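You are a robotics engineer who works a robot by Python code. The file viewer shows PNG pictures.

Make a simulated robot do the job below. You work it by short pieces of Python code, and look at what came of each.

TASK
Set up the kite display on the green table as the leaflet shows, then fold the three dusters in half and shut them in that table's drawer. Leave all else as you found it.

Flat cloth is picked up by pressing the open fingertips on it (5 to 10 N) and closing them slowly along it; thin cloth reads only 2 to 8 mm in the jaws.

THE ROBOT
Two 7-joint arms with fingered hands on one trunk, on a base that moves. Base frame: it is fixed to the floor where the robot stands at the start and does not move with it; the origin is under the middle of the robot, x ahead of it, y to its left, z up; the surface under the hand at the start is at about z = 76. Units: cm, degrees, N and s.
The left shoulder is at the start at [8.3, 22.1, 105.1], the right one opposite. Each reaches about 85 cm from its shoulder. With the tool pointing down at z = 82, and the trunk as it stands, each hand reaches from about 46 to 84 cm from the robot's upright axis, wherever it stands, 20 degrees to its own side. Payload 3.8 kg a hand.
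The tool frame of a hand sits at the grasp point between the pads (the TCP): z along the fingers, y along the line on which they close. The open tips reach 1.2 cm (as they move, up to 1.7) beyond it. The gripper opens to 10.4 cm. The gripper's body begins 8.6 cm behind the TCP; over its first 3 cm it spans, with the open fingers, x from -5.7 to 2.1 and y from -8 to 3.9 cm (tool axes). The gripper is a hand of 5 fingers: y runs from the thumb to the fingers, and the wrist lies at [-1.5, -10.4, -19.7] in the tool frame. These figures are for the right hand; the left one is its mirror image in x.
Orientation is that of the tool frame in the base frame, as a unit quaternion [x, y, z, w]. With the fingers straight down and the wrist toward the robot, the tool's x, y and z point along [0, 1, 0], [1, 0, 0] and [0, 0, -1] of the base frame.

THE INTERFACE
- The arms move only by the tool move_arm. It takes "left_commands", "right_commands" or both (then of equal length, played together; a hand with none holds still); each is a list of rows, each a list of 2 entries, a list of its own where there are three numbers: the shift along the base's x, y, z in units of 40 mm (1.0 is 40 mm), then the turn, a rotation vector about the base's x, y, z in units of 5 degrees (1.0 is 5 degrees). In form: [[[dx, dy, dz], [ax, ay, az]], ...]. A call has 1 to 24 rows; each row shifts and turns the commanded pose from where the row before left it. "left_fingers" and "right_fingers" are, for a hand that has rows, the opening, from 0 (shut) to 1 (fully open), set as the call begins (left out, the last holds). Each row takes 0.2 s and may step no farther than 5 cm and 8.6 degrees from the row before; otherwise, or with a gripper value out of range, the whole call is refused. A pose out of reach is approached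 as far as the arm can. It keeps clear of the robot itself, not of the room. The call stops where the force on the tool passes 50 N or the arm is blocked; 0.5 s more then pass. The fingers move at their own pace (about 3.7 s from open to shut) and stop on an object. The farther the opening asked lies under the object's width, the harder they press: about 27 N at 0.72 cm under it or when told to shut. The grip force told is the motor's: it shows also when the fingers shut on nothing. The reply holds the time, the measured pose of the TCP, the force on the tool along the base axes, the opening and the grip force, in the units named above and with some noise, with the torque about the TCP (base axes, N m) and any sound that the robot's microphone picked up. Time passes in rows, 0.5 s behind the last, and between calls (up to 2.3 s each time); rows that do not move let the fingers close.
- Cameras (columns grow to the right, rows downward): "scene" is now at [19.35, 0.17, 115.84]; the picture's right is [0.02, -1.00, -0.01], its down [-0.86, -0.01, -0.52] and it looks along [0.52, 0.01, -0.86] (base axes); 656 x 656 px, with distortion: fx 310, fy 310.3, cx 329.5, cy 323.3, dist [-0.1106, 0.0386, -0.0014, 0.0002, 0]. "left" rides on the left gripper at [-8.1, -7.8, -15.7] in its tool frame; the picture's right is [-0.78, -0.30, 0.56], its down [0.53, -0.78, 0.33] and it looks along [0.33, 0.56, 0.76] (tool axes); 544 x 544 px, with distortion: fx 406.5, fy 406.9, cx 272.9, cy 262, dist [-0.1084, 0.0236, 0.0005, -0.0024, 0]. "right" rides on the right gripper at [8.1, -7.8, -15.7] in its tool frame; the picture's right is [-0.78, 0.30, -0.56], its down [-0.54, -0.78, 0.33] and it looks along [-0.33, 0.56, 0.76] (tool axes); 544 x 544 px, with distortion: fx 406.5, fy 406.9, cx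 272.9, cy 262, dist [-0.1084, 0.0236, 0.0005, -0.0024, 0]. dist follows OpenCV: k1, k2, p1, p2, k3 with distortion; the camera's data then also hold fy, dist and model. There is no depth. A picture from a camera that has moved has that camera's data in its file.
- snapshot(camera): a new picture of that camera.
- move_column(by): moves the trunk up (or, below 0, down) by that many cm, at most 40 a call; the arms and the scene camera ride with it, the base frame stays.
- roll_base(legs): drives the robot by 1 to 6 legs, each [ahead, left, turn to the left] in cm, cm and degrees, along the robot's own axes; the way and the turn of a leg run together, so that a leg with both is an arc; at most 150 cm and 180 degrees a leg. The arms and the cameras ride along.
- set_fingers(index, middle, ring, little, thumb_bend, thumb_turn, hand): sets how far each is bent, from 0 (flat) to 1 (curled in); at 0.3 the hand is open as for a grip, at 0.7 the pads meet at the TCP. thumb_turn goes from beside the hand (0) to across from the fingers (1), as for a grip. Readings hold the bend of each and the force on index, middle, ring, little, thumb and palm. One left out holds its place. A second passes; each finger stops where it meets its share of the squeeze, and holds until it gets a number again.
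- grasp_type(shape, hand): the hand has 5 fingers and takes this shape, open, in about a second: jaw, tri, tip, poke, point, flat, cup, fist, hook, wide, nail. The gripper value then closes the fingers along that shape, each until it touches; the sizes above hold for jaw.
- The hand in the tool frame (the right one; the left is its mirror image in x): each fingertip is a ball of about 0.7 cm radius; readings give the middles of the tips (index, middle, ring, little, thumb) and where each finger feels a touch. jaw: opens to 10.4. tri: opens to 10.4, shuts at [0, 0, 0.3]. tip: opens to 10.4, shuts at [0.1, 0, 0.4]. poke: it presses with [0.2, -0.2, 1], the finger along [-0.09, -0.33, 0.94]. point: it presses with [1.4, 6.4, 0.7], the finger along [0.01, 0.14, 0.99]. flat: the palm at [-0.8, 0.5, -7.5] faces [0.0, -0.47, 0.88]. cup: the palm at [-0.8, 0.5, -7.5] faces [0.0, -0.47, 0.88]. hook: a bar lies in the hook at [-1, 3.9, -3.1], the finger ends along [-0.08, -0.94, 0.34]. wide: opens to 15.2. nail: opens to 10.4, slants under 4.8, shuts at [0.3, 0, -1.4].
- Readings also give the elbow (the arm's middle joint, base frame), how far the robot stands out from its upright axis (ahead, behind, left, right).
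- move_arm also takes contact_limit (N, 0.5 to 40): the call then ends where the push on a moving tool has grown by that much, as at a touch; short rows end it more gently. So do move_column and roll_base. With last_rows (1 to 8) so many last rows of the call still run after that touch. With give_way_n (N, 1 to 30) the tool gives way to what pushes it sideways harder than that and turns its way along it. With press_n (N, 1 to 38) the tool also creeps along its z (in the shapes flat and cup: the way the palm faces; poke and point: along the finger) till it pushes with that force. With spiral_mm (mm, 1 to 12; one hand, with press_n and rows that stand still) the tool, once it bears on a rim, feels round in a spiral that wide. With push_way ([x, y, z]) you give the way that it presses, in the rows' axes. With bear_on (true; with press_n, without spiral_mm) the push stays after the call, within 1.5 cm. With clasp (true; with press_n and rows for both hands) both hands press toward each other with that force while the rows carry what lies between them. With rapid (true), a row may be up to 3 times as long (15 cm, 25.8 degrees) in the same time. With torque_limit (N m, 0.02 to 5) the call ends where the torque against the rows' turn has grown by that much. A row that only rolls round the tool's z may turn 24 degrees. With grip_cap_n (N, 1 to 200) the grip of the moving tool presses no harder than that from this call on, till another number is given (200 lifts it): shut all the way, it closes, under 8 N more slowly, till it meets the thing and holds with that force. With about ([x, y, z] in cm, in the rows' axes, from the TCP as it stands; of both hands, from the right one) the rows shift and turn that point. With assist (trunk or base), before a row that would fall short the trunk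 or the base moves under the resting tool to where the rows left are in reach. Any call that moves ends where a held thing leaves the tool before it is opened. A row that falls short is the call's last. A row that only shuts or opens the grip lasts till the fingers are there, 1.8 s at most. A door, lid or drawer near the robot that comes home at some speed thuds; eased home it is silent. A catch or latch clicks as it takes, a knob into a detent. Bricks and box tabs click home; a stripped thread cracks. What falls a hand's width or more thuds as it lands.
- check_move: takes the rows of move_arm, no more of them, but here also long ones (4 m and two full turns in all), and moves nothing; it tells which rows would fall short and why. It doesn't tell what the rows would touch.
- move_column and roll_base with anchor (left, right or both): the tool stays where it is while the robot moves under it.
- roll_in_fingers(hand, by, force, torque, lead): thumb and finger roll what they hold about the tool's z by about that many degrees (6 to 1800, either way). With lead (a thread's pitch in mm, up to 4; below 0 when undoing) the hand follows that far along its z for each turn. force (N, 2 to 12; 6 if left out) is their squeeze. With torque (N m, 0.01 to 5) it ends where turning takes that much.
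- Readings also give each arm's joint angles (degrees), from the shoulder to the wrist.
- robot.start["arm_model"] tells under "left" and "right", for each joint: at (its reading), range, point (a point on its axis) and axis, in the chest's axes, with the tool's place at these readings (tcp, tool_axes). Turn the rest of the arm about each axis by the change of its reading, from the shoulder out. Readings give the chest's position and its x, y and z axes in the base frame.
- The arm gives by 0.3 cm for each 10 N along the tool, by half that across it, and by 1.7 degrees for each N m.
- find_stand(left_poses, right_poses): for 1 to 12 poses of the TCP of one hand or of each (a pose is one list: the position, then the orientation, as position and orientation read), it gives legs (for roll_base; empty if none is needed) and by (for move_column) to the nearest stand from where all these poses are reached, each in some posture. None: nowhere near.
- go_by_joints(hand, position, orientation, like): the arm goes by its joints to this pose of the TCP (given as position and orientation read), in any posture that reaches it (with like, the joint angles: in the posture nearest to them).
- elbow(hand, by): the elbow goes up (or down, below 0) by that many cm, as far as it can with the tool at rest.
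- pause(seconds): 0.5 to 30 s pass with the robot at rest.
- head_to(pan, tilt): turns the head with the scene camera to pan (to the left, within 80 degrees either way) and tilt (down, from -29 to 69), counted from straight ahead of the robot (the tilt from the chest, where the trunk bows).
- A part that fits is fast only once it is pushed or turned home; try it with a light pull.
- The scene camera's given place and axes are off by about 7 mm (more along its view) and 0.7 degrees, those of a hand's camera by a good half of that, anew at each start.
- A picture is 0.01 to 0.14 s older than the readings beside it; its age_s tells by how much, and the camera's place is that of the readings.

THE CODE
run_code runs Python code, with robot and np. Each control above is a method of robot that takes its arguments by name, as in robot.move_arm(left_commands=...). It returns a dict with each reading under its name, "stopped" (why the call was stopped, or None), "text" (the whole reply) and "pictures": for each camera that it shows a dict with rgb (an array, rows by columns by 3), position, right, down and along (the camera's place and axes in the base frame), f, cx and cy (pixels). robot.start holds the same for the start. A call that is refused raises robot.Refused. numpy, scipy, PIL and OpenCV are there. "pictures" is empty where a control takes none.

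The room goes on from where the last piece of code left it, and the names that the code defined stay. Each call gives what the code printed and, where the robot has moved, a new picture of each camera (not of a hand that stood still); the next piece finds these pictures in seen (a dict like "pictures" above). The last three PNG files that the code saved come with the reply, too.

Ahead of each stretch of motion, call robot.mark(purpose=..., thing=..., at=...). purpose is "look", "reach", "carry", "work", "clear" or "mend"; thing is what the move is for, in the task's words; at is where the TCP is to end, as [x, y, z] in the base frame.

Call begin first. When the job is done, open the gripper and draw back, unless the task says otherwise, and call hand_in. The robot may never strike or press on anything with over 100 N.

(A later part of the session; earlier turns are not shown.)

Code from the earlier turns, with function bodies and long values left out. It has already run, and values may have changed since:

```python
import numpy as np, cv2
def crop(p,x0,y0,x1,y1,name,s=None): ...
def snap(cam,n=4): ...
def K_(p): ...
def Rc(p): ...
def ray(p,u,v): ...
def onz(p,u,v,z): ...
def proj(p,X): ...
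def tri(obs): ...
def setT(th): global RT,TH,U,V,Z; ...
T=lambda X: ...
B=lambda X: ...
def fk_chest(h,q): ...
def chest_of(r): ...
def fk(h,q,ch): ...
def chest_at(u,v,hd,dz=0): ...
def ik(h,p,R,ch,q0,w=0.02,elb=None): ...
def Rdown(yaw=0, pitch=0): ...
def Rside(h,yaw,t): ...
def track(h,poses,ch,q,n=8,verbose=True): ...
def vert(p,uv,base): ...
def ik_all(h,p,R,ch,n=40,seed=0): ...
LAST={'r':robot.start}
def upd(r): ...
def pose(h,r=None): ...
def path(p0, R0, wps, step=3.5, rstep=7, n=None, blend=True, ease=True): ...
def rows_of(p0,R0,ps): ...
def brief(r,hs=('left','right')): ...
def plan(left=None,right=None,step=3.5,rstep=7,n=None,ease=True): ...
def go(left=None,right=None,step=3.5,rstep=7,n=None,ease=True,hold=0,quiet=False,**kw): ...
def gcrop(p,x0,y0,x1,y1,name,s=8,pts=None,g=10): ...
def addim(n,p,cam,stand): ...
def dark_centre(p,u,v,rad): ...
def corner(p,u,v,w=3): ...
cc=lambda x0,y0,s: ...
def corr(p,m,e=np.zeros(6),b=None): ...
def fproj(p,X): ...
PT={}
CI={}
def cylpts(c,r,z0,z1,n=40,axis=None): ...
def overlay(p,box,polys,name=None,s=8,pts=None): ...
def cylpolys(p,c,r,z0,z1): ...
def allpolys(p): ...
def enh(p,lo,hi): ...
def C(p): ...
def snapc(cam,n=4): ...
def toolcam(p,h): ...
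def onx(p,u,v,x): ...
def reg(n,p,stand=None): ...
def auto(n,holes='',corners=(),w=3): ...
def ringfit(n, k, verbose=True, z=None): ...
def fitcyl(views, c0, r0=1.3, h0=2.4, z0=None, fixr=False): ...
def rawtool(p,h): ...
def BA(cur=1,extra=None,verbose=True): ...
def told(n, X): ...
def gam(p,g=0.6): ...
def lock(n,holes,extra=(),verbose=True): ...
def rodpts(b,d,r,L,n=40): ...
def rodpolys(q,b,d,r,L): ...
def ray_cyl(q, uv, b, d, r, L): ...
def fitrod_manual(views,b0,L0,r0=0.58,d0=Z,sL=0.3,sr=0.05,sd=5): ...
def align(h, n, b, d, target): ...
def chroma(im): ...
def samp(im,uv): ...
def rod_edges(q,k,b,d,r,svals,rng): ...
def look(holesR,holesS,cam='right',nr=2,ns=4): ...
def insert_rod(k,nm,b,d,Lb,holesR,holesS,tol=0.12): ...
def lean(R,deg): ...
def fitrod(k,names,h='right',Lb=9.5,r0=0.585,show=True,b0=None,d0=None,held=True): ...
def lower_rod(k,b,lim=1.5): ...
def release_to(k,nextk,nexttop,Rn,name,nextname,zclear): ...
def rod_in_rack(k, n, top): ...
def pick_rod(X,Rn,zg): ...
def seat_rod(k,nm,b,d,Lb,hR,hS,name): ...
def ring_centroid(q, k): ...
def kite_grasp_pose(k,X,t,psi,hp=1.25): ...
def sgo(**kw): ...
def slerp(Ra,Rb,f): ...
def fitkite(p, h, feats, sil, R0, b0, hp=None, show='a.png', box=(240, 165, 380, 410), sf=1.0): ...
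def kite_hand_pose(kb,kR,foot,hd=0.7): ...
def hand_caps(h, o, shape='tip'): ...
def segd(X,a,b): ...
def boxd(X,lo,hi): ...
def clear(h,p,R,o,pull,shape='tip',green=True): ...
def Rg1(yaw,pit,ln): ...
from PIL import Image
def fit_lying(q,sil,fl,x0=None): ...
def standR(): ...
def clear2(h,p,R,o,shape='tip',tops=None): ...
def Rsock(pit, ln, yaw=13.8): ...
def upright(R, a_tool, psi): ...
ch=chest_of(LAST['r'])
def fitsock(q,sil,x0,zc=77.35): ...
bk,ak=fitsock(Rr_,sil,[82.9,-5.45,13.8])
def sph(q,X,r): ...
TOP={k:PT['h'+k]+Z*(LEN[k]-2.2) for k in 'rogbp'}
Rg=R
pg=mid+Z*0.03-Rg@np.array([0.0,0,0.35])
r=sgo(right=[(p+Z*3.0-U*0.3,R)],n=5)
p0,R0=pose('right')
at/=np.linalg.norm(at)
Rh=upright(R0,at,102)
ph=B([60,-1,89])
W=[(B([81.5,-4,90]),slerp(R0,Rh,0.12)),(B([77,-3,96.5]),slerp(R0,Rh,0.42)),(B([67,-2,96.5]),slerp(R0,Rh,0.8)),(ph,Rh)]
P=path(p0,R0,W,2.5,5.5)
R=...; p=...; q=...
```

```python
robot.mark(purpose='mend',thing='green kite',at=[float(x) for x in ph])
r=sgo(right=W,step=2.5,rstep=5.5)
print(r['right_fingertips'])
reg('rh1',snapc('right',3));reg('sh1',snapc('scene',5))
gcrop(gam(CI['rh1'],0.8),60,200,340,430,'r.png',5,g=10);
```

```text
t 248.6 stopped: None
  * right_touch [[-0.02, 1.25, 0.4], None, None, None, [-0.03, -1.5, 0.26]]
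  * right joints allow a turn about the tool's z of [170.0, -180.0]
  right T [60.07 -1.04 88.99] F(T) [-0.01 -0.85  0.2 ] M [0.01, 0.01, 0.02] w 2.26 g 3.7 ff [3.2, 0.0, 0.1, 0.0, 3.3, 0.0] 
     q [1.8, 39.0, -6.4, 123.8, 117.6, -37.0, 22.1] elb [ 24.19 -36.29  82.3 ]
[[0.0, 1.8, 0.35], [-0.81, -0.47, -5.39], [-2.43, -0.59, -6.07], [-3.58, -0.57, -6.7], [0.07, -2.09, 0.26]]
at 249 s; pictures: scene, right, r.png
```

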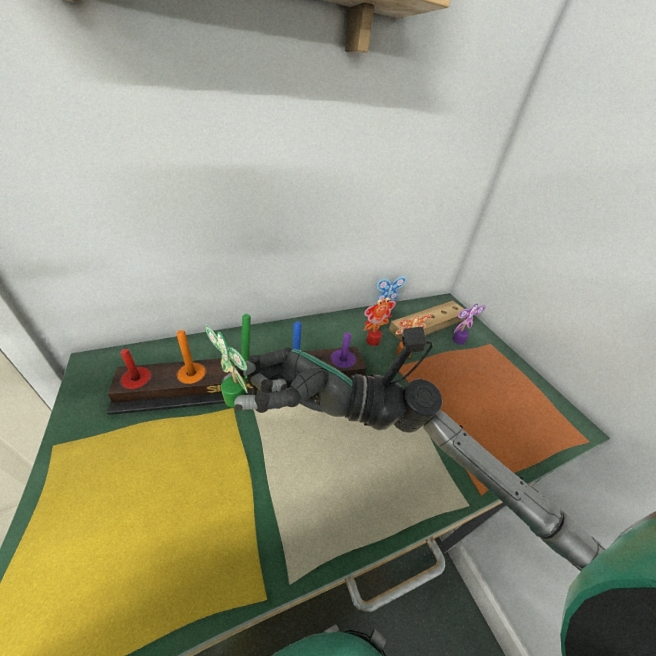

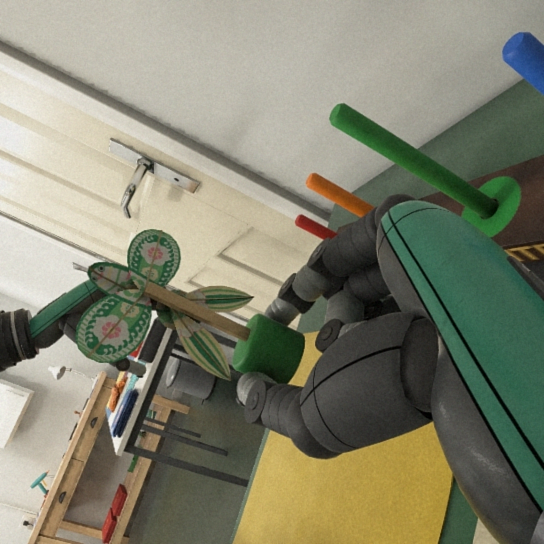

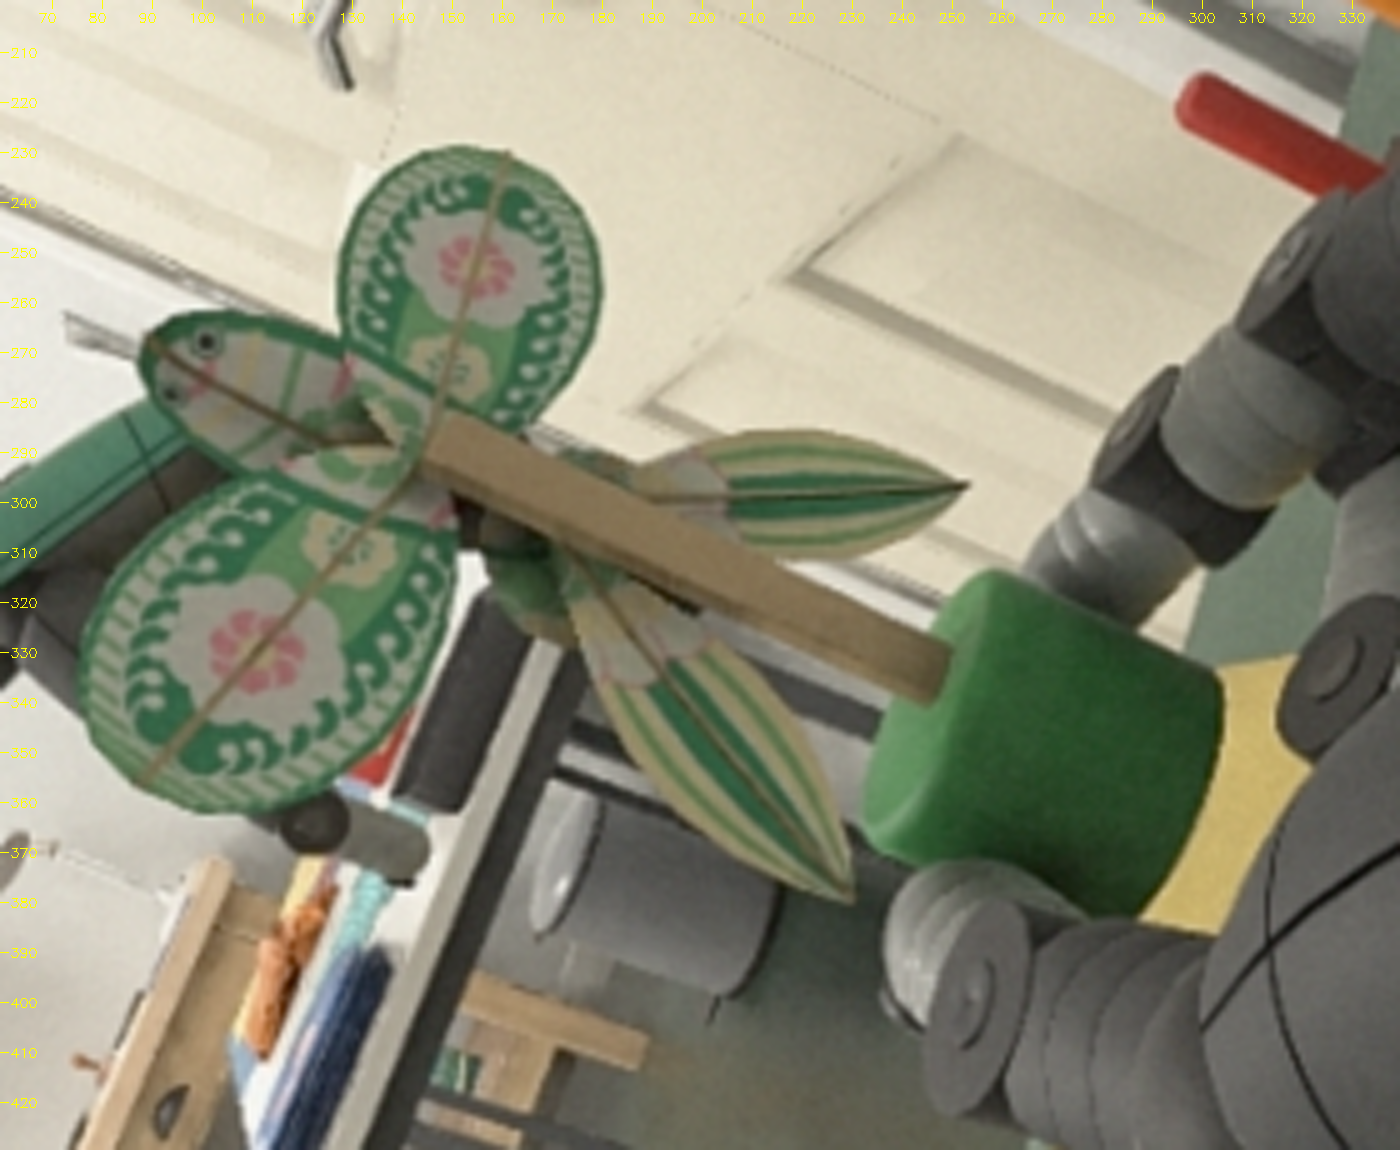

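```python
reg('lh1',snapc('left',3))
p,R=pose('right')
print(fproj(CI['lh1'],p+Z*4))
gcrop(gam(CI['sh1'],0.8),190,315,270,415,'s.png',12,g=5)
Image.fromarray(CI['lh1']['rgb']).resize((1088,1088),Image.LANCZOS).save('l.png')
```

```text
[[101858.03 -50935.71]]
at 249 s; pictures: s.png, l.png
```

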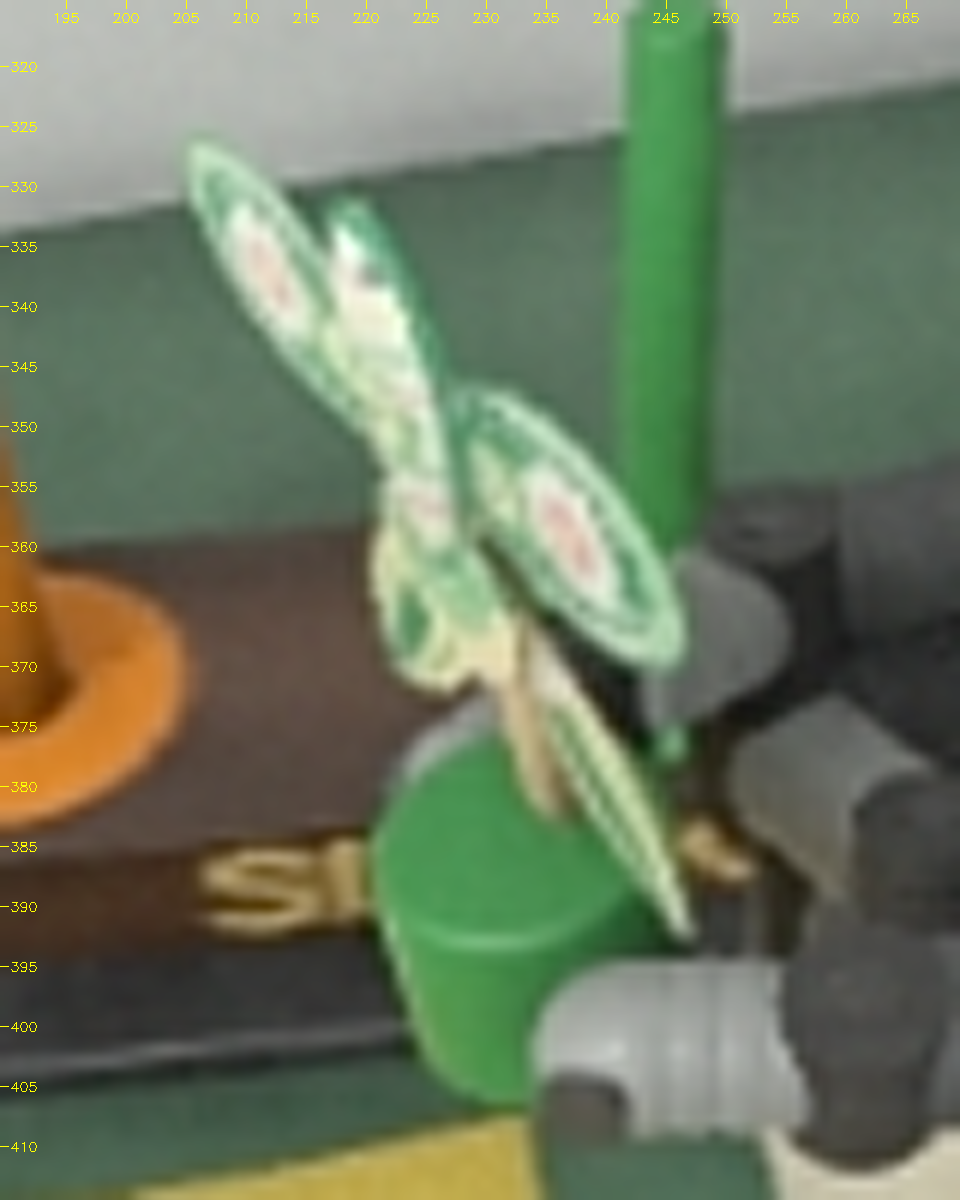

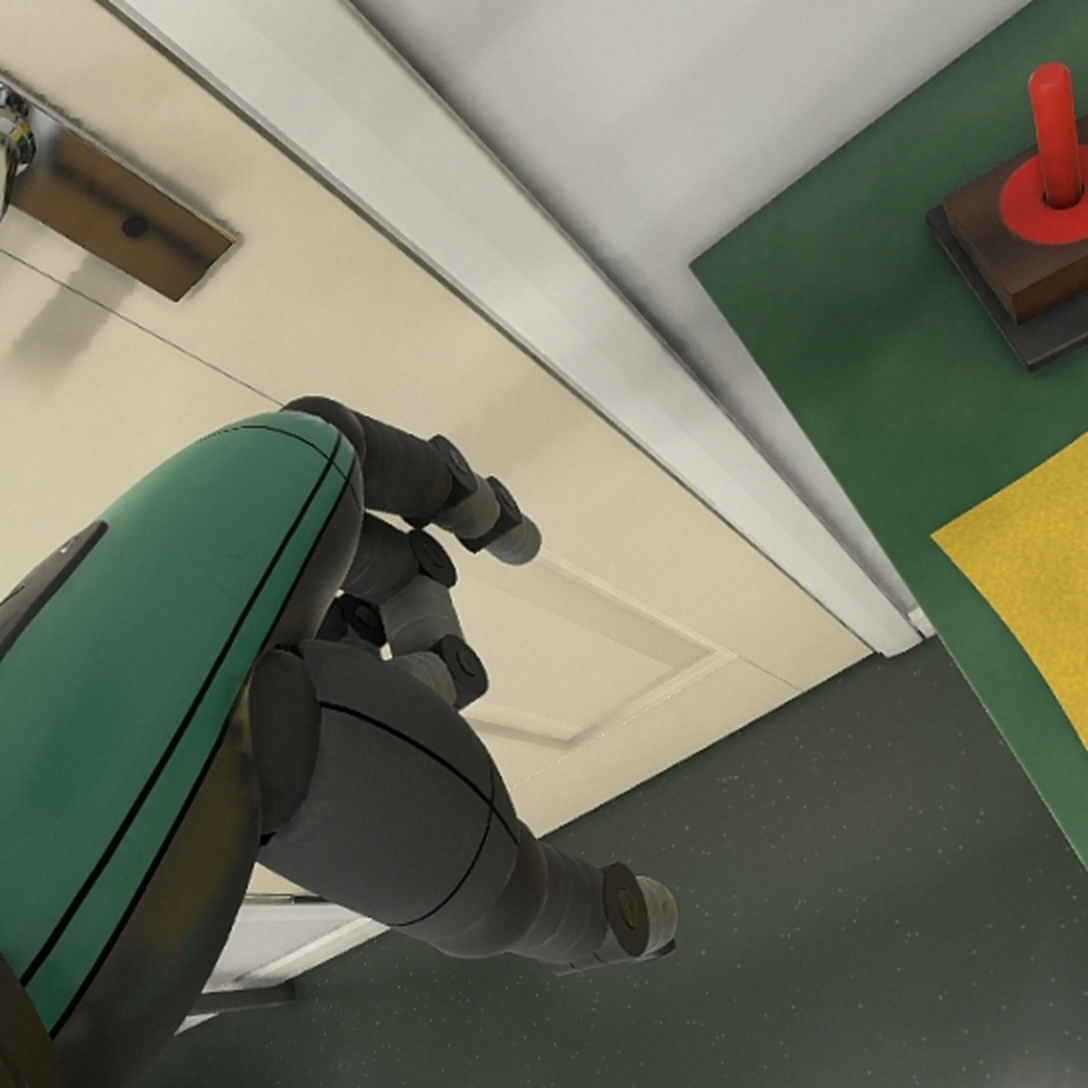

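```python
cs=cc(190,315,12);cr=cc(60,200,5);S=lock('sh1','rop');Q=CI['rh1']
F={}
for n,a,b_ in [('far',(268,268),(476,266)),('near',(562,540),(256,650)),('head',(342,200),(143,338)),('tail',(688,940),(851,900)),('belly',(415,630),(520,590)),('stemfoot',(552,812),(935,675))]:
    X,res=tri([(S,*cs(*a)),(Q,*cr(*b_))]);F[n]=X;print(n,T(X),res)
p,R=pose('right');tips=p+np.array(LAST['r']['right_fingertips'])[[0,4]]@R.T;cm=tips.mean(0);print('pinch',T(cm))
w=F['far']-F['near'];m=(F['far']+F['near'])/2
az=m-cm;az/=np.linalg.norm(az);ay=w-az*(w@az);ay/=np.linalg.norm(ay);ax=np.cross(ay,az)
print('span',np.linalg.norm(w),'axis',T(az),'y',T(ay),'back',T(ax),np.degrees(np.arctan2(T(ax)[1],T(ax)[0])))
RK=np.c_[ax,ay,az];bK=cm-az*1.1
for n in F: print(n,(F[n]-bK)@RK)
overlay(gam(S,0.8),(190,315,270,415),rodpolys(S,bK,az,1.4,2.2),'s.png',10,pts=list(F.values()))
overlay(gam(Q,0.8),(60,200,340,430),rodpolys(Q,bK,az,1.4,2.2),'r.png',4,pts=list(F.values()));
```

```text
ring p not found
sh1 lock 2 [ 0. -0.  0.] [-0. -0. -0.] res 0.020628281111100936
far [62.38  0.87 95.43] [0.06 0.06]
near [58.16 -1.16 95.79] [0.07 0.07]
head [60.37  0.11 97.77] [0.05 0.05]
tail [57.97 -1.76 90.6 ] [0.04 0.04]
belly [59.48  0.11 93.82] [0.19 0.19]
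stemfoot [60.12 -0.79 90.22] [0.08 0.08]
pinch [59.87 -0.78 89.08]
span 4.6996805439473235 axis [0.06 0.1  0.99] y [ 0.9   0.43 -0.1 ] back [ 0.44 -0.9   0.06] -63.96236819345887
far [0.   2.35 7.72]
near [ 0.   -2.35  7.62]
head [-0.06 -0.02  9.85]
tail [ 0.14 -2.28  2.4 ]
belly [-0.68 -0.42  5.88]
stemfoot [0.19 0.11 2.25]
at 249 s; pictures: s.png, r.png
```

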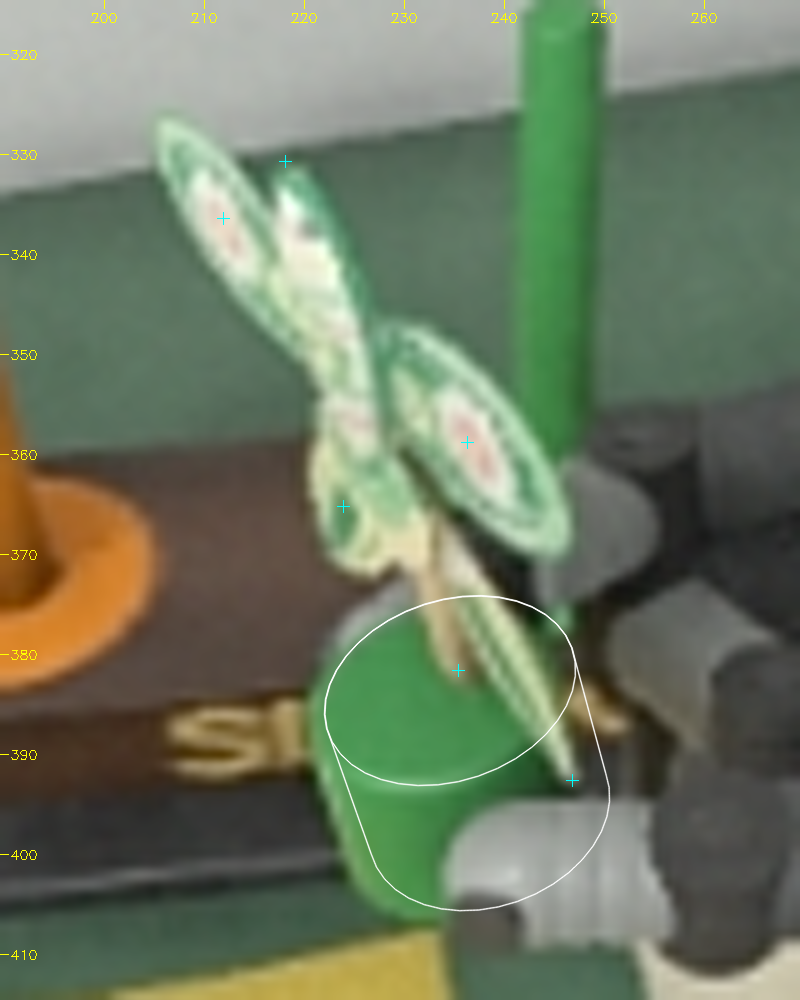

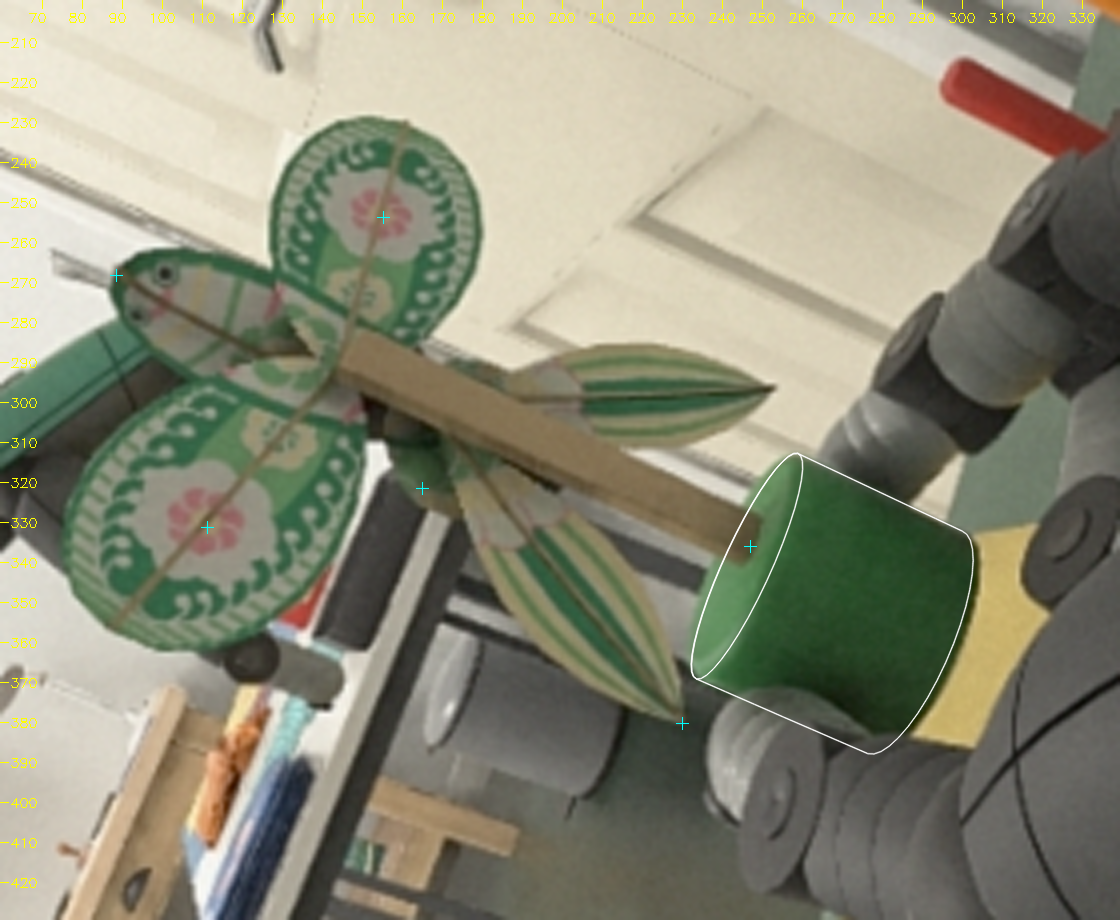

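```python
az=RT@np.array([0.05,0.085,1]);az/=np.linalg.norm(az);ay=w-az*(w@az);ay/=np.linalg.norm(ay);ax=np.cross(ay,az)
RL=np.c_[ay,ax,-az];print(np.linalg.det(RL),T(RL[:,0]),T(RL[:,1]))
pL=m-ax*0.12+az*0.35
robot.mark(purpose='mend',thing='green kite',at=[float(x) for x in pL])
p0,R0=pose('left')
W=[(B([61.5,20,101]),slerp(R0,RL,0.5)),(pL+az*5+V*4,RL),(pL+az*4.0,RL)]
t=robot.check_move(**plan(left=W+[(pL,RL)]))['text'];print(t)
if t.startswith('every row'):
    r=upd(robot.grasp_type(shape='tri',hand='left'))
    r=sgo(left=W,left_fingers=0.3,grip_cap_n=5)
    print(r['left_fingertips'])
    reg('lh2',snapc('left',3));reg('sh2',snapc('scene',4));reg('rh2',snapc('right',2))
    p,R=pose('left');tips=p+np.array(r['left_fingertips'])[[0,1,4]]@R.T
    overlay(gam(CI['lh2'],0.8),(170,220,400,460),rodpolys(CI['lh2'],bK,az,1.4,2.2)+[sph(CI['lh2'],t,0.7) for t in tips],'l.png',5,pts=list(F.values()))
```

```text
1.0 [ 0.9   0.43 -0.08] [ 0.44 -0.9   0.05]
every row is in reach
left fingertips at the last pose, as now bent (base frame): [[59.6, 18.7, 95.9], [56.4, 23.4, 100.6], [57.2, 24.9, 101.2], [58.0, 25.9, 101.8], [52.4, 25.3, 95.3]]
t 252.6 stopped: None
  * right_touch [[-0.03, 1.33, 0.4], None, None, None, [0.07, -1.4, 0.34]]
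  * left joints allow a turn about the tool's z of [140.0, -190.0]
  left T [60.43  0.32 99.89] F(T) [-0.71  0.39  0.  ] M [-0.01, -0.1, 0.06] w 3.0 g 0.3 ff [0.0, 0.0, 0.0, 0.1, 0.0, 0.0] 
     q [126.8, 36.3, -90.7, 110.7, 109.4, -54.8, 10.0] elb [ 45.6   42.2  114.82]
[[-0.92, 2.31, 0.41], [0.96, 2.29, 0.45], [2.51, -0.75, -5.53], [3.73, -0.82, -6.19], [0.08, -2.32, 0.36]]
at 253 s; pictures: scene, left, l.png
```

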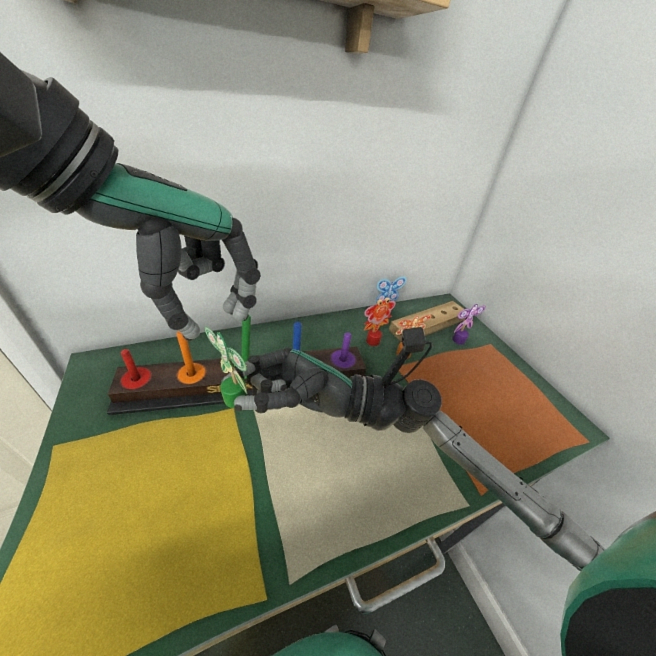

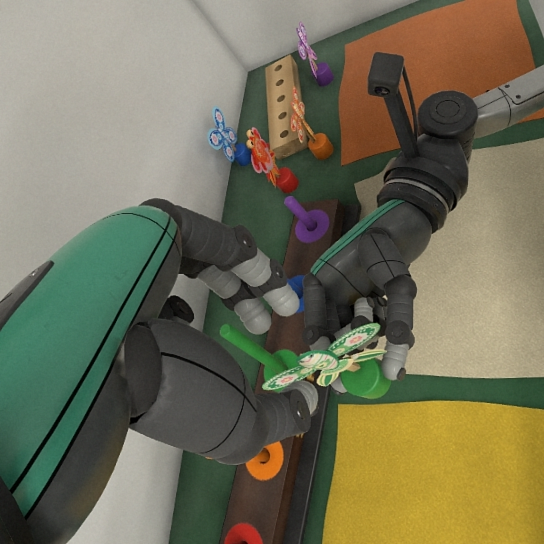

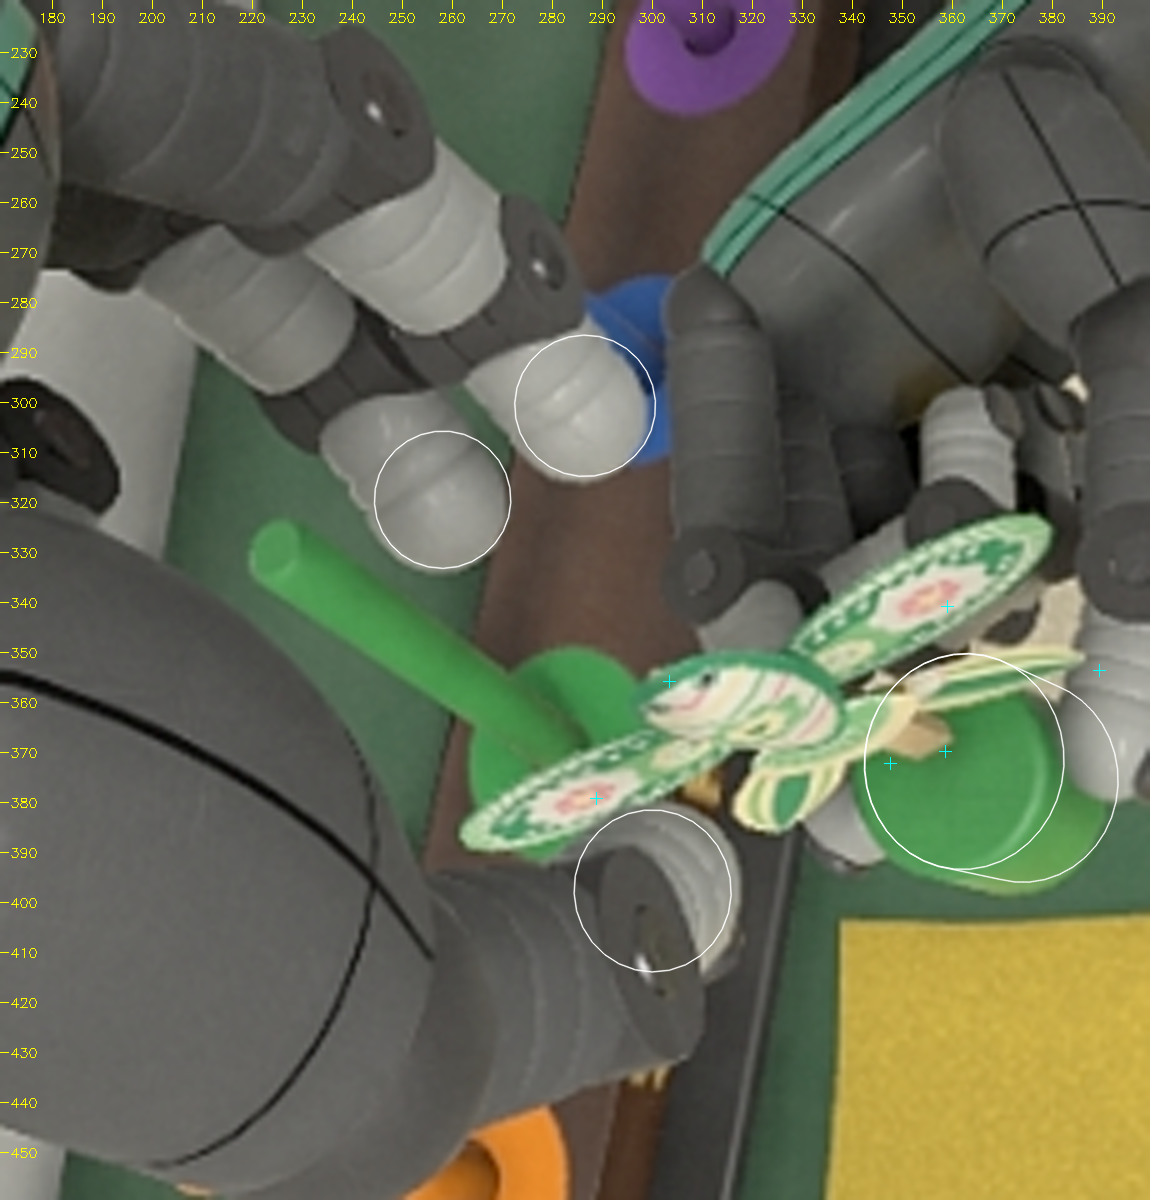

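```python
cl=cc(170,220,5);L=CI['lh2'];S2=CI['sh1']
G={}
for n,a,b_,c_ in [('far',(268,268),(476,266),(586,798)),('near',(562,540),(256,650),(930,598)),('head',(342,200),(143,338),(640,695)),('tail',(688,940),(851,900),(1085,657)),('belly',(415,630),None,(795,800))]:
    obs=[(S2,*cs(*a)),(L,*cl(*c_))]+([(Q,*cr(*b_))] if b_ else [])
    X,res=tri(obs);G[n]=X;print(n,T(X),res,((X-m)@np.c_[ax,ay,az]+[0,0,7.67]))
# flowers as the left camera alone has them (depth from the first fit)
for n,c_ in [('far',(586,798)),('near',(930,598))]:
    o,d=ray(L,*cl(*c_));X=o+d*((F[n]-o)@az)/(d@az);print(n,(X-F[n])@np.c_[ax,ay,az])
```

```text
far [62.43  0.89 95.44] [0.09 0.07 0.03] [0.01 2.39 7.69]
near [58.23 -1.2  95.8 ] [0.13 0.12 0.04] [ 0.06 -2.31  7.67]
head [60.49  0.2  97.78] [0.16 0.18 0.08] [-0.1   0.16  9.88]
tail [58.02 -1.83 90.63] [0.12 0.14 0.03] [ 0.26 -2.34  2.46]
belly [61.77  0.11 91.18] [0.06 0.06] [0.18 1.82 3.36]
far [0.05 0.12 0.  ]
near [0.17 0.14 0.  ]
at 253 s; pictures: none, as the robot has not moved
```

```python
pL2=pL+ax*0.1+ay*0.12+az*0.0
p,R=pose('left')
r=sgo(left=[(pL2,RL)],n=6,left_fingers=0.17)
print(r['left_fingertips'])
r=upd(robot.move_arm(left_commands=[[[0,0,0],[0,0,0]]]*5,left_fingers=0.0,grip_cap_n=5));brief(r);print(r['left_fingertips'],r['right_fingertips'])
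reg('lh3',snapc('left',3));reg('sh3',snapc('scene',4));reg('rh3',snapc('right',2))
a1=gcrop(gam(CI['lh3'],0.8),190,260,400,430,None,4)
a2=gcrop(gam(CI['rh3'],0.8),60,200,340,426,None,3)
Image.fromarray(np.hstack([a1[:678],a2[:678]])).save('l.png')
```

```text
t 254.1 stopped: None
  * right_touch [[-0.03, 1.28, 0.38], None, None, None, [0.01, -1.52, 0.3]]
  * left joints allow a turn about the tool's z of [160.0, -190.0]
  left T [60.44 -0.06 95.95] F(T) [-0.54 -0.   -0.2 ] M [0.02, -0.07, 0.05] w 1.61 g 0.0 ff [0.1, 0.0, 0.0, 0.0, 0.0, 0.0] 
     q [123.4, 36.4, -93.3, 113.2, 104.1, -51.0, 11.8] elb [ 46.22  42.31 113.3 ]
[[-0.93, 1.66, 0.41], [0.85, 1.61, 0.38], [2.54, -0.61, -5.66], [3.73, -0.82, -6.19], [0.0, -1.62, 0.24]]
t 256.1 stopped: None
  * left_mean force [-0.45, -0.38, -0.03]
  * left_touch [[-0.97, 0.2, 0.49], [0.92, 0.19, 0.42], None, None, [-0.01, -0.43, 0.21]]
  * right_mean force [0.12, -0.9, 0.04]
  * right_touch [[0.03, 1.24, 0.38], None, None, None, [-0.01, -1.57, 0.32]]
  * left joints allow a turn about the tool's z of [160.0, -190.0]
  left T [60.46 -0.05 95.98] F(T) [-0.52 -0.23 -0.1 ] M [0.01, -0.07, 0.07] w 0.09 g 5.1 ff [4.0, 1.9, 0.0, 0.0, 5.8, 0.0] 
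     q [123.5, 36.4, -93.3, 113.2, 104.1, -51.0, 11.8] elb [ 46.22  42.31 113.3 ]
  right T [60.06 -0.96 88.99] F(T) [-0.2  -0.78  0.1 ] M [-0.01, 0.01, -0.02] w 2.24 g 4.2 ff [3.4, 0.0, 0.1, 0.0, 3.3, 0.0] 
     q [1.8, 39.0, -6.5, 123.8, 117.4, -36.8, 22.1] elb [ 24.17 -36.29  82.39]
[[-0.97, 0.66, 0.5], [0.93, 0.82, 0.45], [2.43, -0.69, -6.35], [3.71, -0.68, -6.78], [0.0, -1.1, 0.28]] [[0.0, 1.8, 0.35], [-0.81, -0.47, -5.39], [-2.43, -0.59, -6.07], [-3.58, -0.57, -6.7], [-0.06, -2.11, 0.3]]
at 256 s; pictures: scene, left, l.png
```

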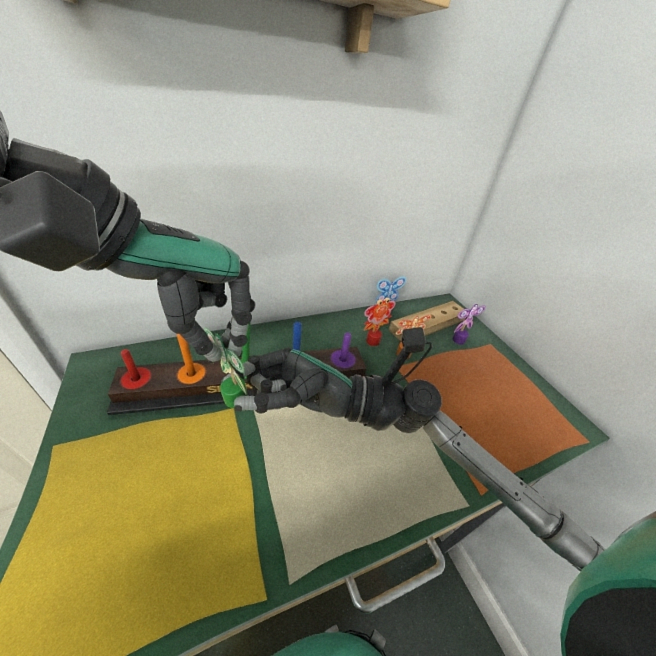

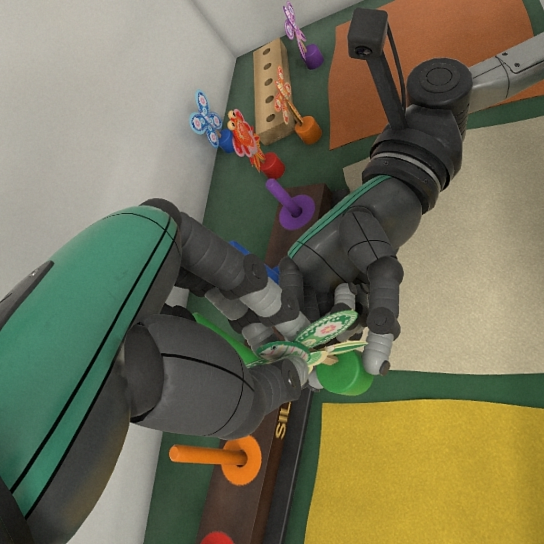

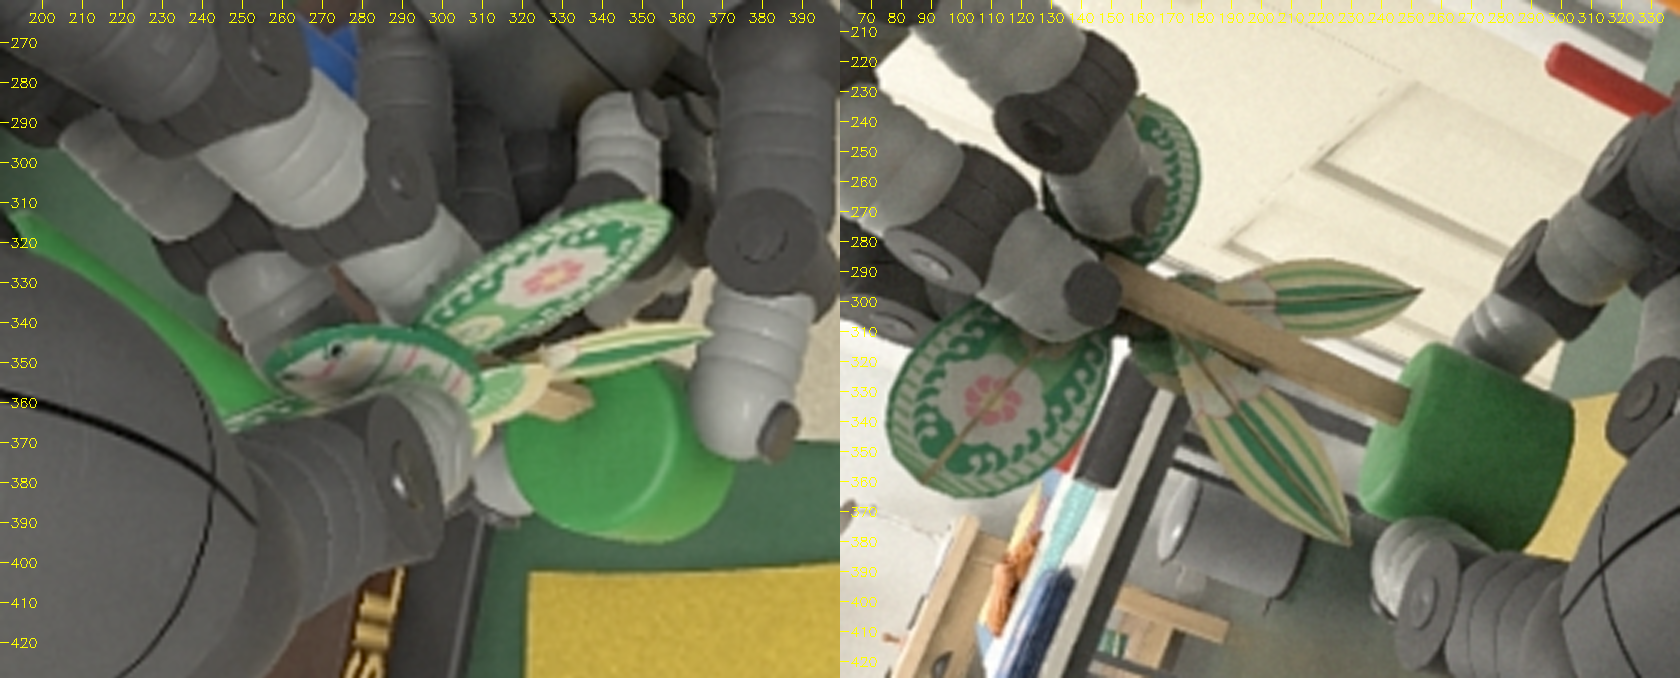

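```python
r=upd(robot.move_arm(right_commands=[[[0,0,0],[0,0,0]]]*3,right_fingers=0.45));brief(r);print(r['left_fingertips'],r['right_fingertips'])
reg('lh4',snapc('left',3));reg('sh4',snapc('scene',4));reg('rh4',snapc('right',2))
a1=gcrop(gam(CI['lh4'],0.8),190,260,400,430,None,4)
a2=gcrop(gam(CI['rh4'],0.8),60,200,340,426,None,3)
Image.fromarray(np.hstack([a1[:678],a2[:678]])).save('l.png')
```

```text
t 257.9 stopped: None
  * left_mean force [-0.44, -0.37, -0.17]
  * left_touch [[-0.88, 0.24, 0.51], [0.88, 0.3, 0.41], None, None, [-0.03, -0.5, 0.33]]
  * right_mean force [0.14, -0.92, 0.23]
  * right joints allow a turn about the tool's z of [170.0, -180.0]
  left T [60.46 -0.05 95.97] F(T) [-0.48 -0.13 -0.2 ] M [0.02, -0.05, 0.04] w 0.08 g 4.5 ff [3.4, 2.6, 0.1, 0.0, 5.9, 0.1] 
     q [123.5, 36.4, -93.3, 113.2, 104.1, -51.0, 11.8] elb [ 46.22  42.31 113.3 ]
  right T [60.06 -0.96 88.99] F(T) [-0.18 -1.    0.3 ] M [-0.01, 0.01, 0.01] w 4.69 g 0.1 ff [0.0, 0.1, 0.0, 0.0, 0.0, 0.0] 
     q [1.8, 39.0, -6.5, 123.8, 117.5, -36.9, 22.1] elb [ 24.19 -36.28  82.32]
[[-0.97, 0.66, 0.5], [0.93, 0.82, 0.45], [2.51, -0.47, -6.41], [3.65, -0.57, -6.84], [0.0, -1.1, 0.28]] [[-0.01, 3.15, 0.44], [-0.91, -0.41, -4.72], [-2.49, -0.63, -5.51], [-3.66, -0.81, -6.18], [-0.11, -3.19, 0.3]]
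at 258 s; pictures: scene, right, l.png
```

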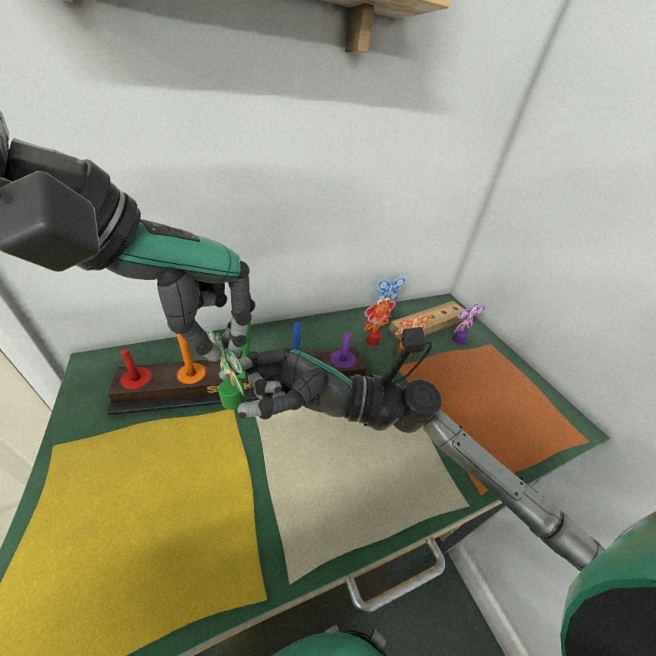

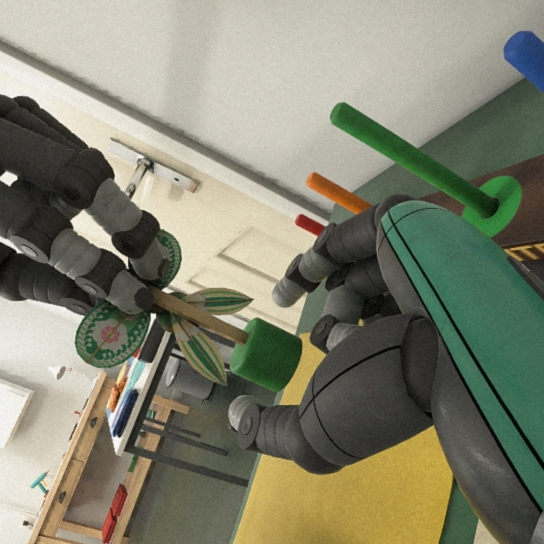

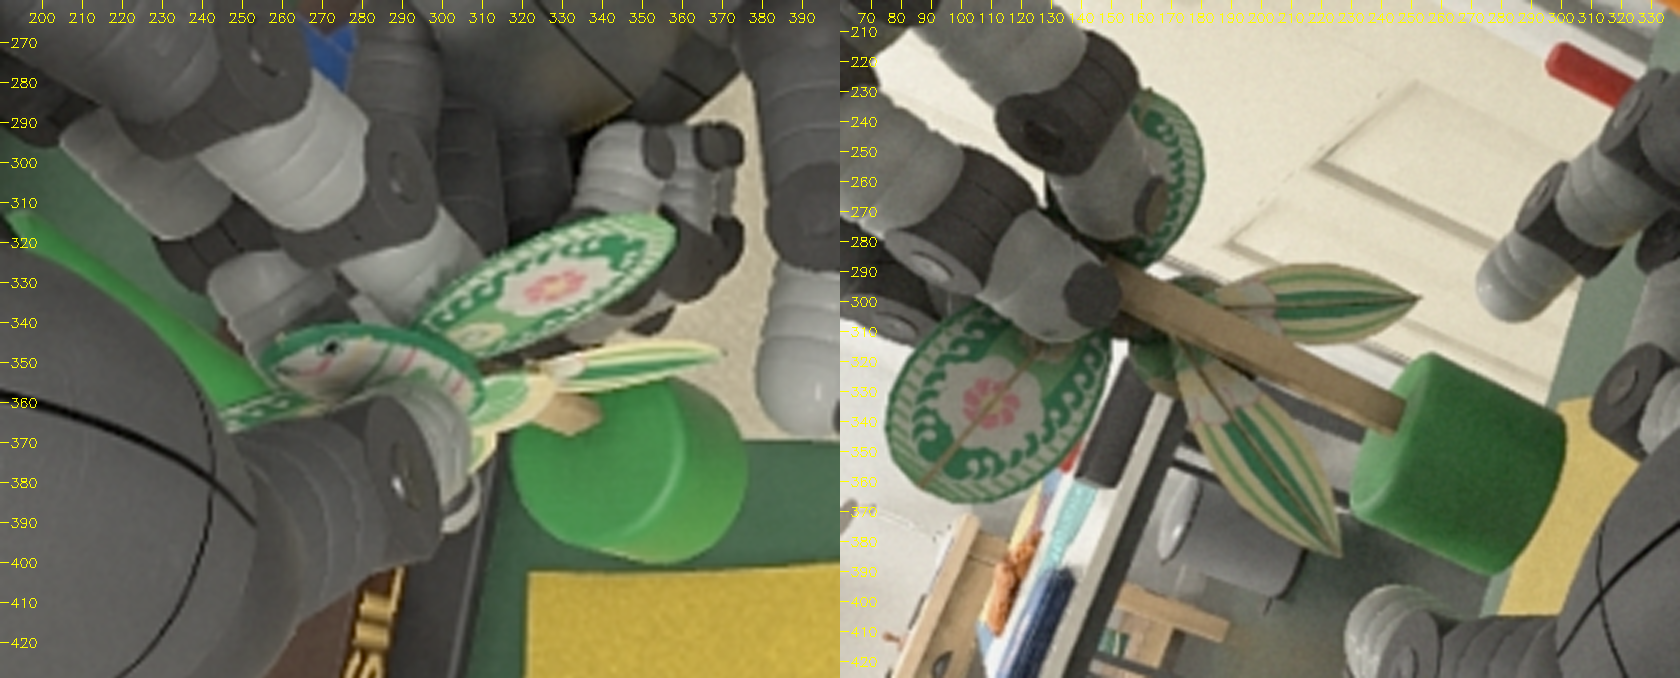

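```python
pr,Rr0=pose('right');pl,Rl0=pose('left')
Rp=Rdown(-3,25)
ps=B([66.3,-8.7,78.5])
WR=[(pr-Rr0[:,2]*4,Rr0),(B([62.5,-8,85]),slerp(Rr0,Rp,0.6)),(B([65,-8.7,80.5]),Rp),(ps,Rp)]
WL=[(pl+Rr0[:,2]*3+Z*1,Rl0),(B([64,16,99.5]),Rdown(0))]
c=plan(left=WL,right=WR);N=len(c['left_commands']);print(N)
PR=path(pr,Rr0,WR,3.5,7,N);PL=path(pl,Rl0,WL,3.5,7,N)
Pc,Rc_=hand_caps('right',2.0,'tip');q=np.array(LAST['r']['right_joint angles'])
for (p,R),(p2,R2) in zip(PR,PL):
    D=clear2('right',p,R,1.0);X=p+Pc@R.T;q,e=ik('right',p,R,ch,q)
    dk=(segd(X,p2,p2+R2[:,2]*8)-Rc_-2.5).min()
    print(T(p).round(1),{k:round(float(v),1) for k,v in D.items() if v<3},'kite',round(dk,1),T(fk('right',q,ch)[2][3]).round(0))
print({k:round(float(v),1) for k,v in clear2('right',ps+U*1.0,Rp,0.75).items()})
print(robot.check_move(**c)['text'])
```

```text
18
[60.4 -2.6 88.8] {} kite -0.1 [ 24. -36.  82.]
[60.9 -5.  88.3] {} kite 3.8 [ 23. -37.  83.]
[61.1 -5.3 87.9] {} kite 5.1 [ 24. -39.  85.]
[61.3 -5.7 87.6] {} kite 6.4 [ 24. -40.  86.]
[61.5 -6.  87.2] {} kite 7.6 [ 24. -42.  89.]
[61.6 -6.3 86.8] {} kite 8.9 [ 24. -43.  91.]
[61.8 -6.7 86.4] {} kite 10.3 [ 25. -44.  91.]
[62. -7. 86.] {} kite 11.6 [ 25. -44.  91.]
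[62.2 -7.4 85.7] {} kite 12.9 [ 25. -43.  90.]
[62.4 -7.7 85.3] {} kite 14.3 [ 25. -43.  90.]
[62.6 -8.  84.8] {} kite 15.7 [ 26. -43.  90.]
[63.  -8.1 84.1] {} kite 17.0 [ 28. -43.  90.]
[63.4 -8.3 83.3] {} kite 17.4 [ 30. -44.  92.]
[63.8 -8.4 82.6] {} kite 16.6 [ 33. -43.  93.]
[64.3 -8.5 81.8] {} kite 15.9 [ 35. -43.  92.]
[64.7 -8.6 81.1] {'stand': 3.0} kite 15.2 [ 36. -41.  91.]
[65.4 -8.7 79.9] {'table': 2.5, 'stand': 1.8} kite 14.6 [ 36. -40.  89.]
[66.3 -8.7 78.5] {'table': 1.0, 'stand': 0.7, 'b': 2.6} kite 14.5 [ 36. -40.  89.]
{'wall': 17.6, 'table': 1.1, 'stand': -0.1, 'r': 21.6, 'o': 13.3, 'g': 5.4, 'b': 1.7, 'p': 6.5}
right hand would fall short: row 12, 13, 14 (row 12: joint 4 at its end (1 is at the shoulder); short by 0.3 cm and 4.0 degrees; another posture of the arm reaches the last pose; with assist the robot looks for a place from which the rows are in reach)
left fingertips at the last pose, as now bent (base frame): [[54.7, 37.6, 99.1], [54.1, 39.4, 99.2], [52.3, 40.4, 106.0], [51.8, 41.5, 106.5], [52.6, 37.9, 99.3]]
right fingertips at the last pose, as now bent (base frame): [[67.7, 17.1, 79.5], [62.9, 14.5, 82.7], [62.9, 12.8, 83.2], [62.9, 11.6, 83.8], [62.3, 15.2, 76.9]]
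at 258 s; pictures: scene
```

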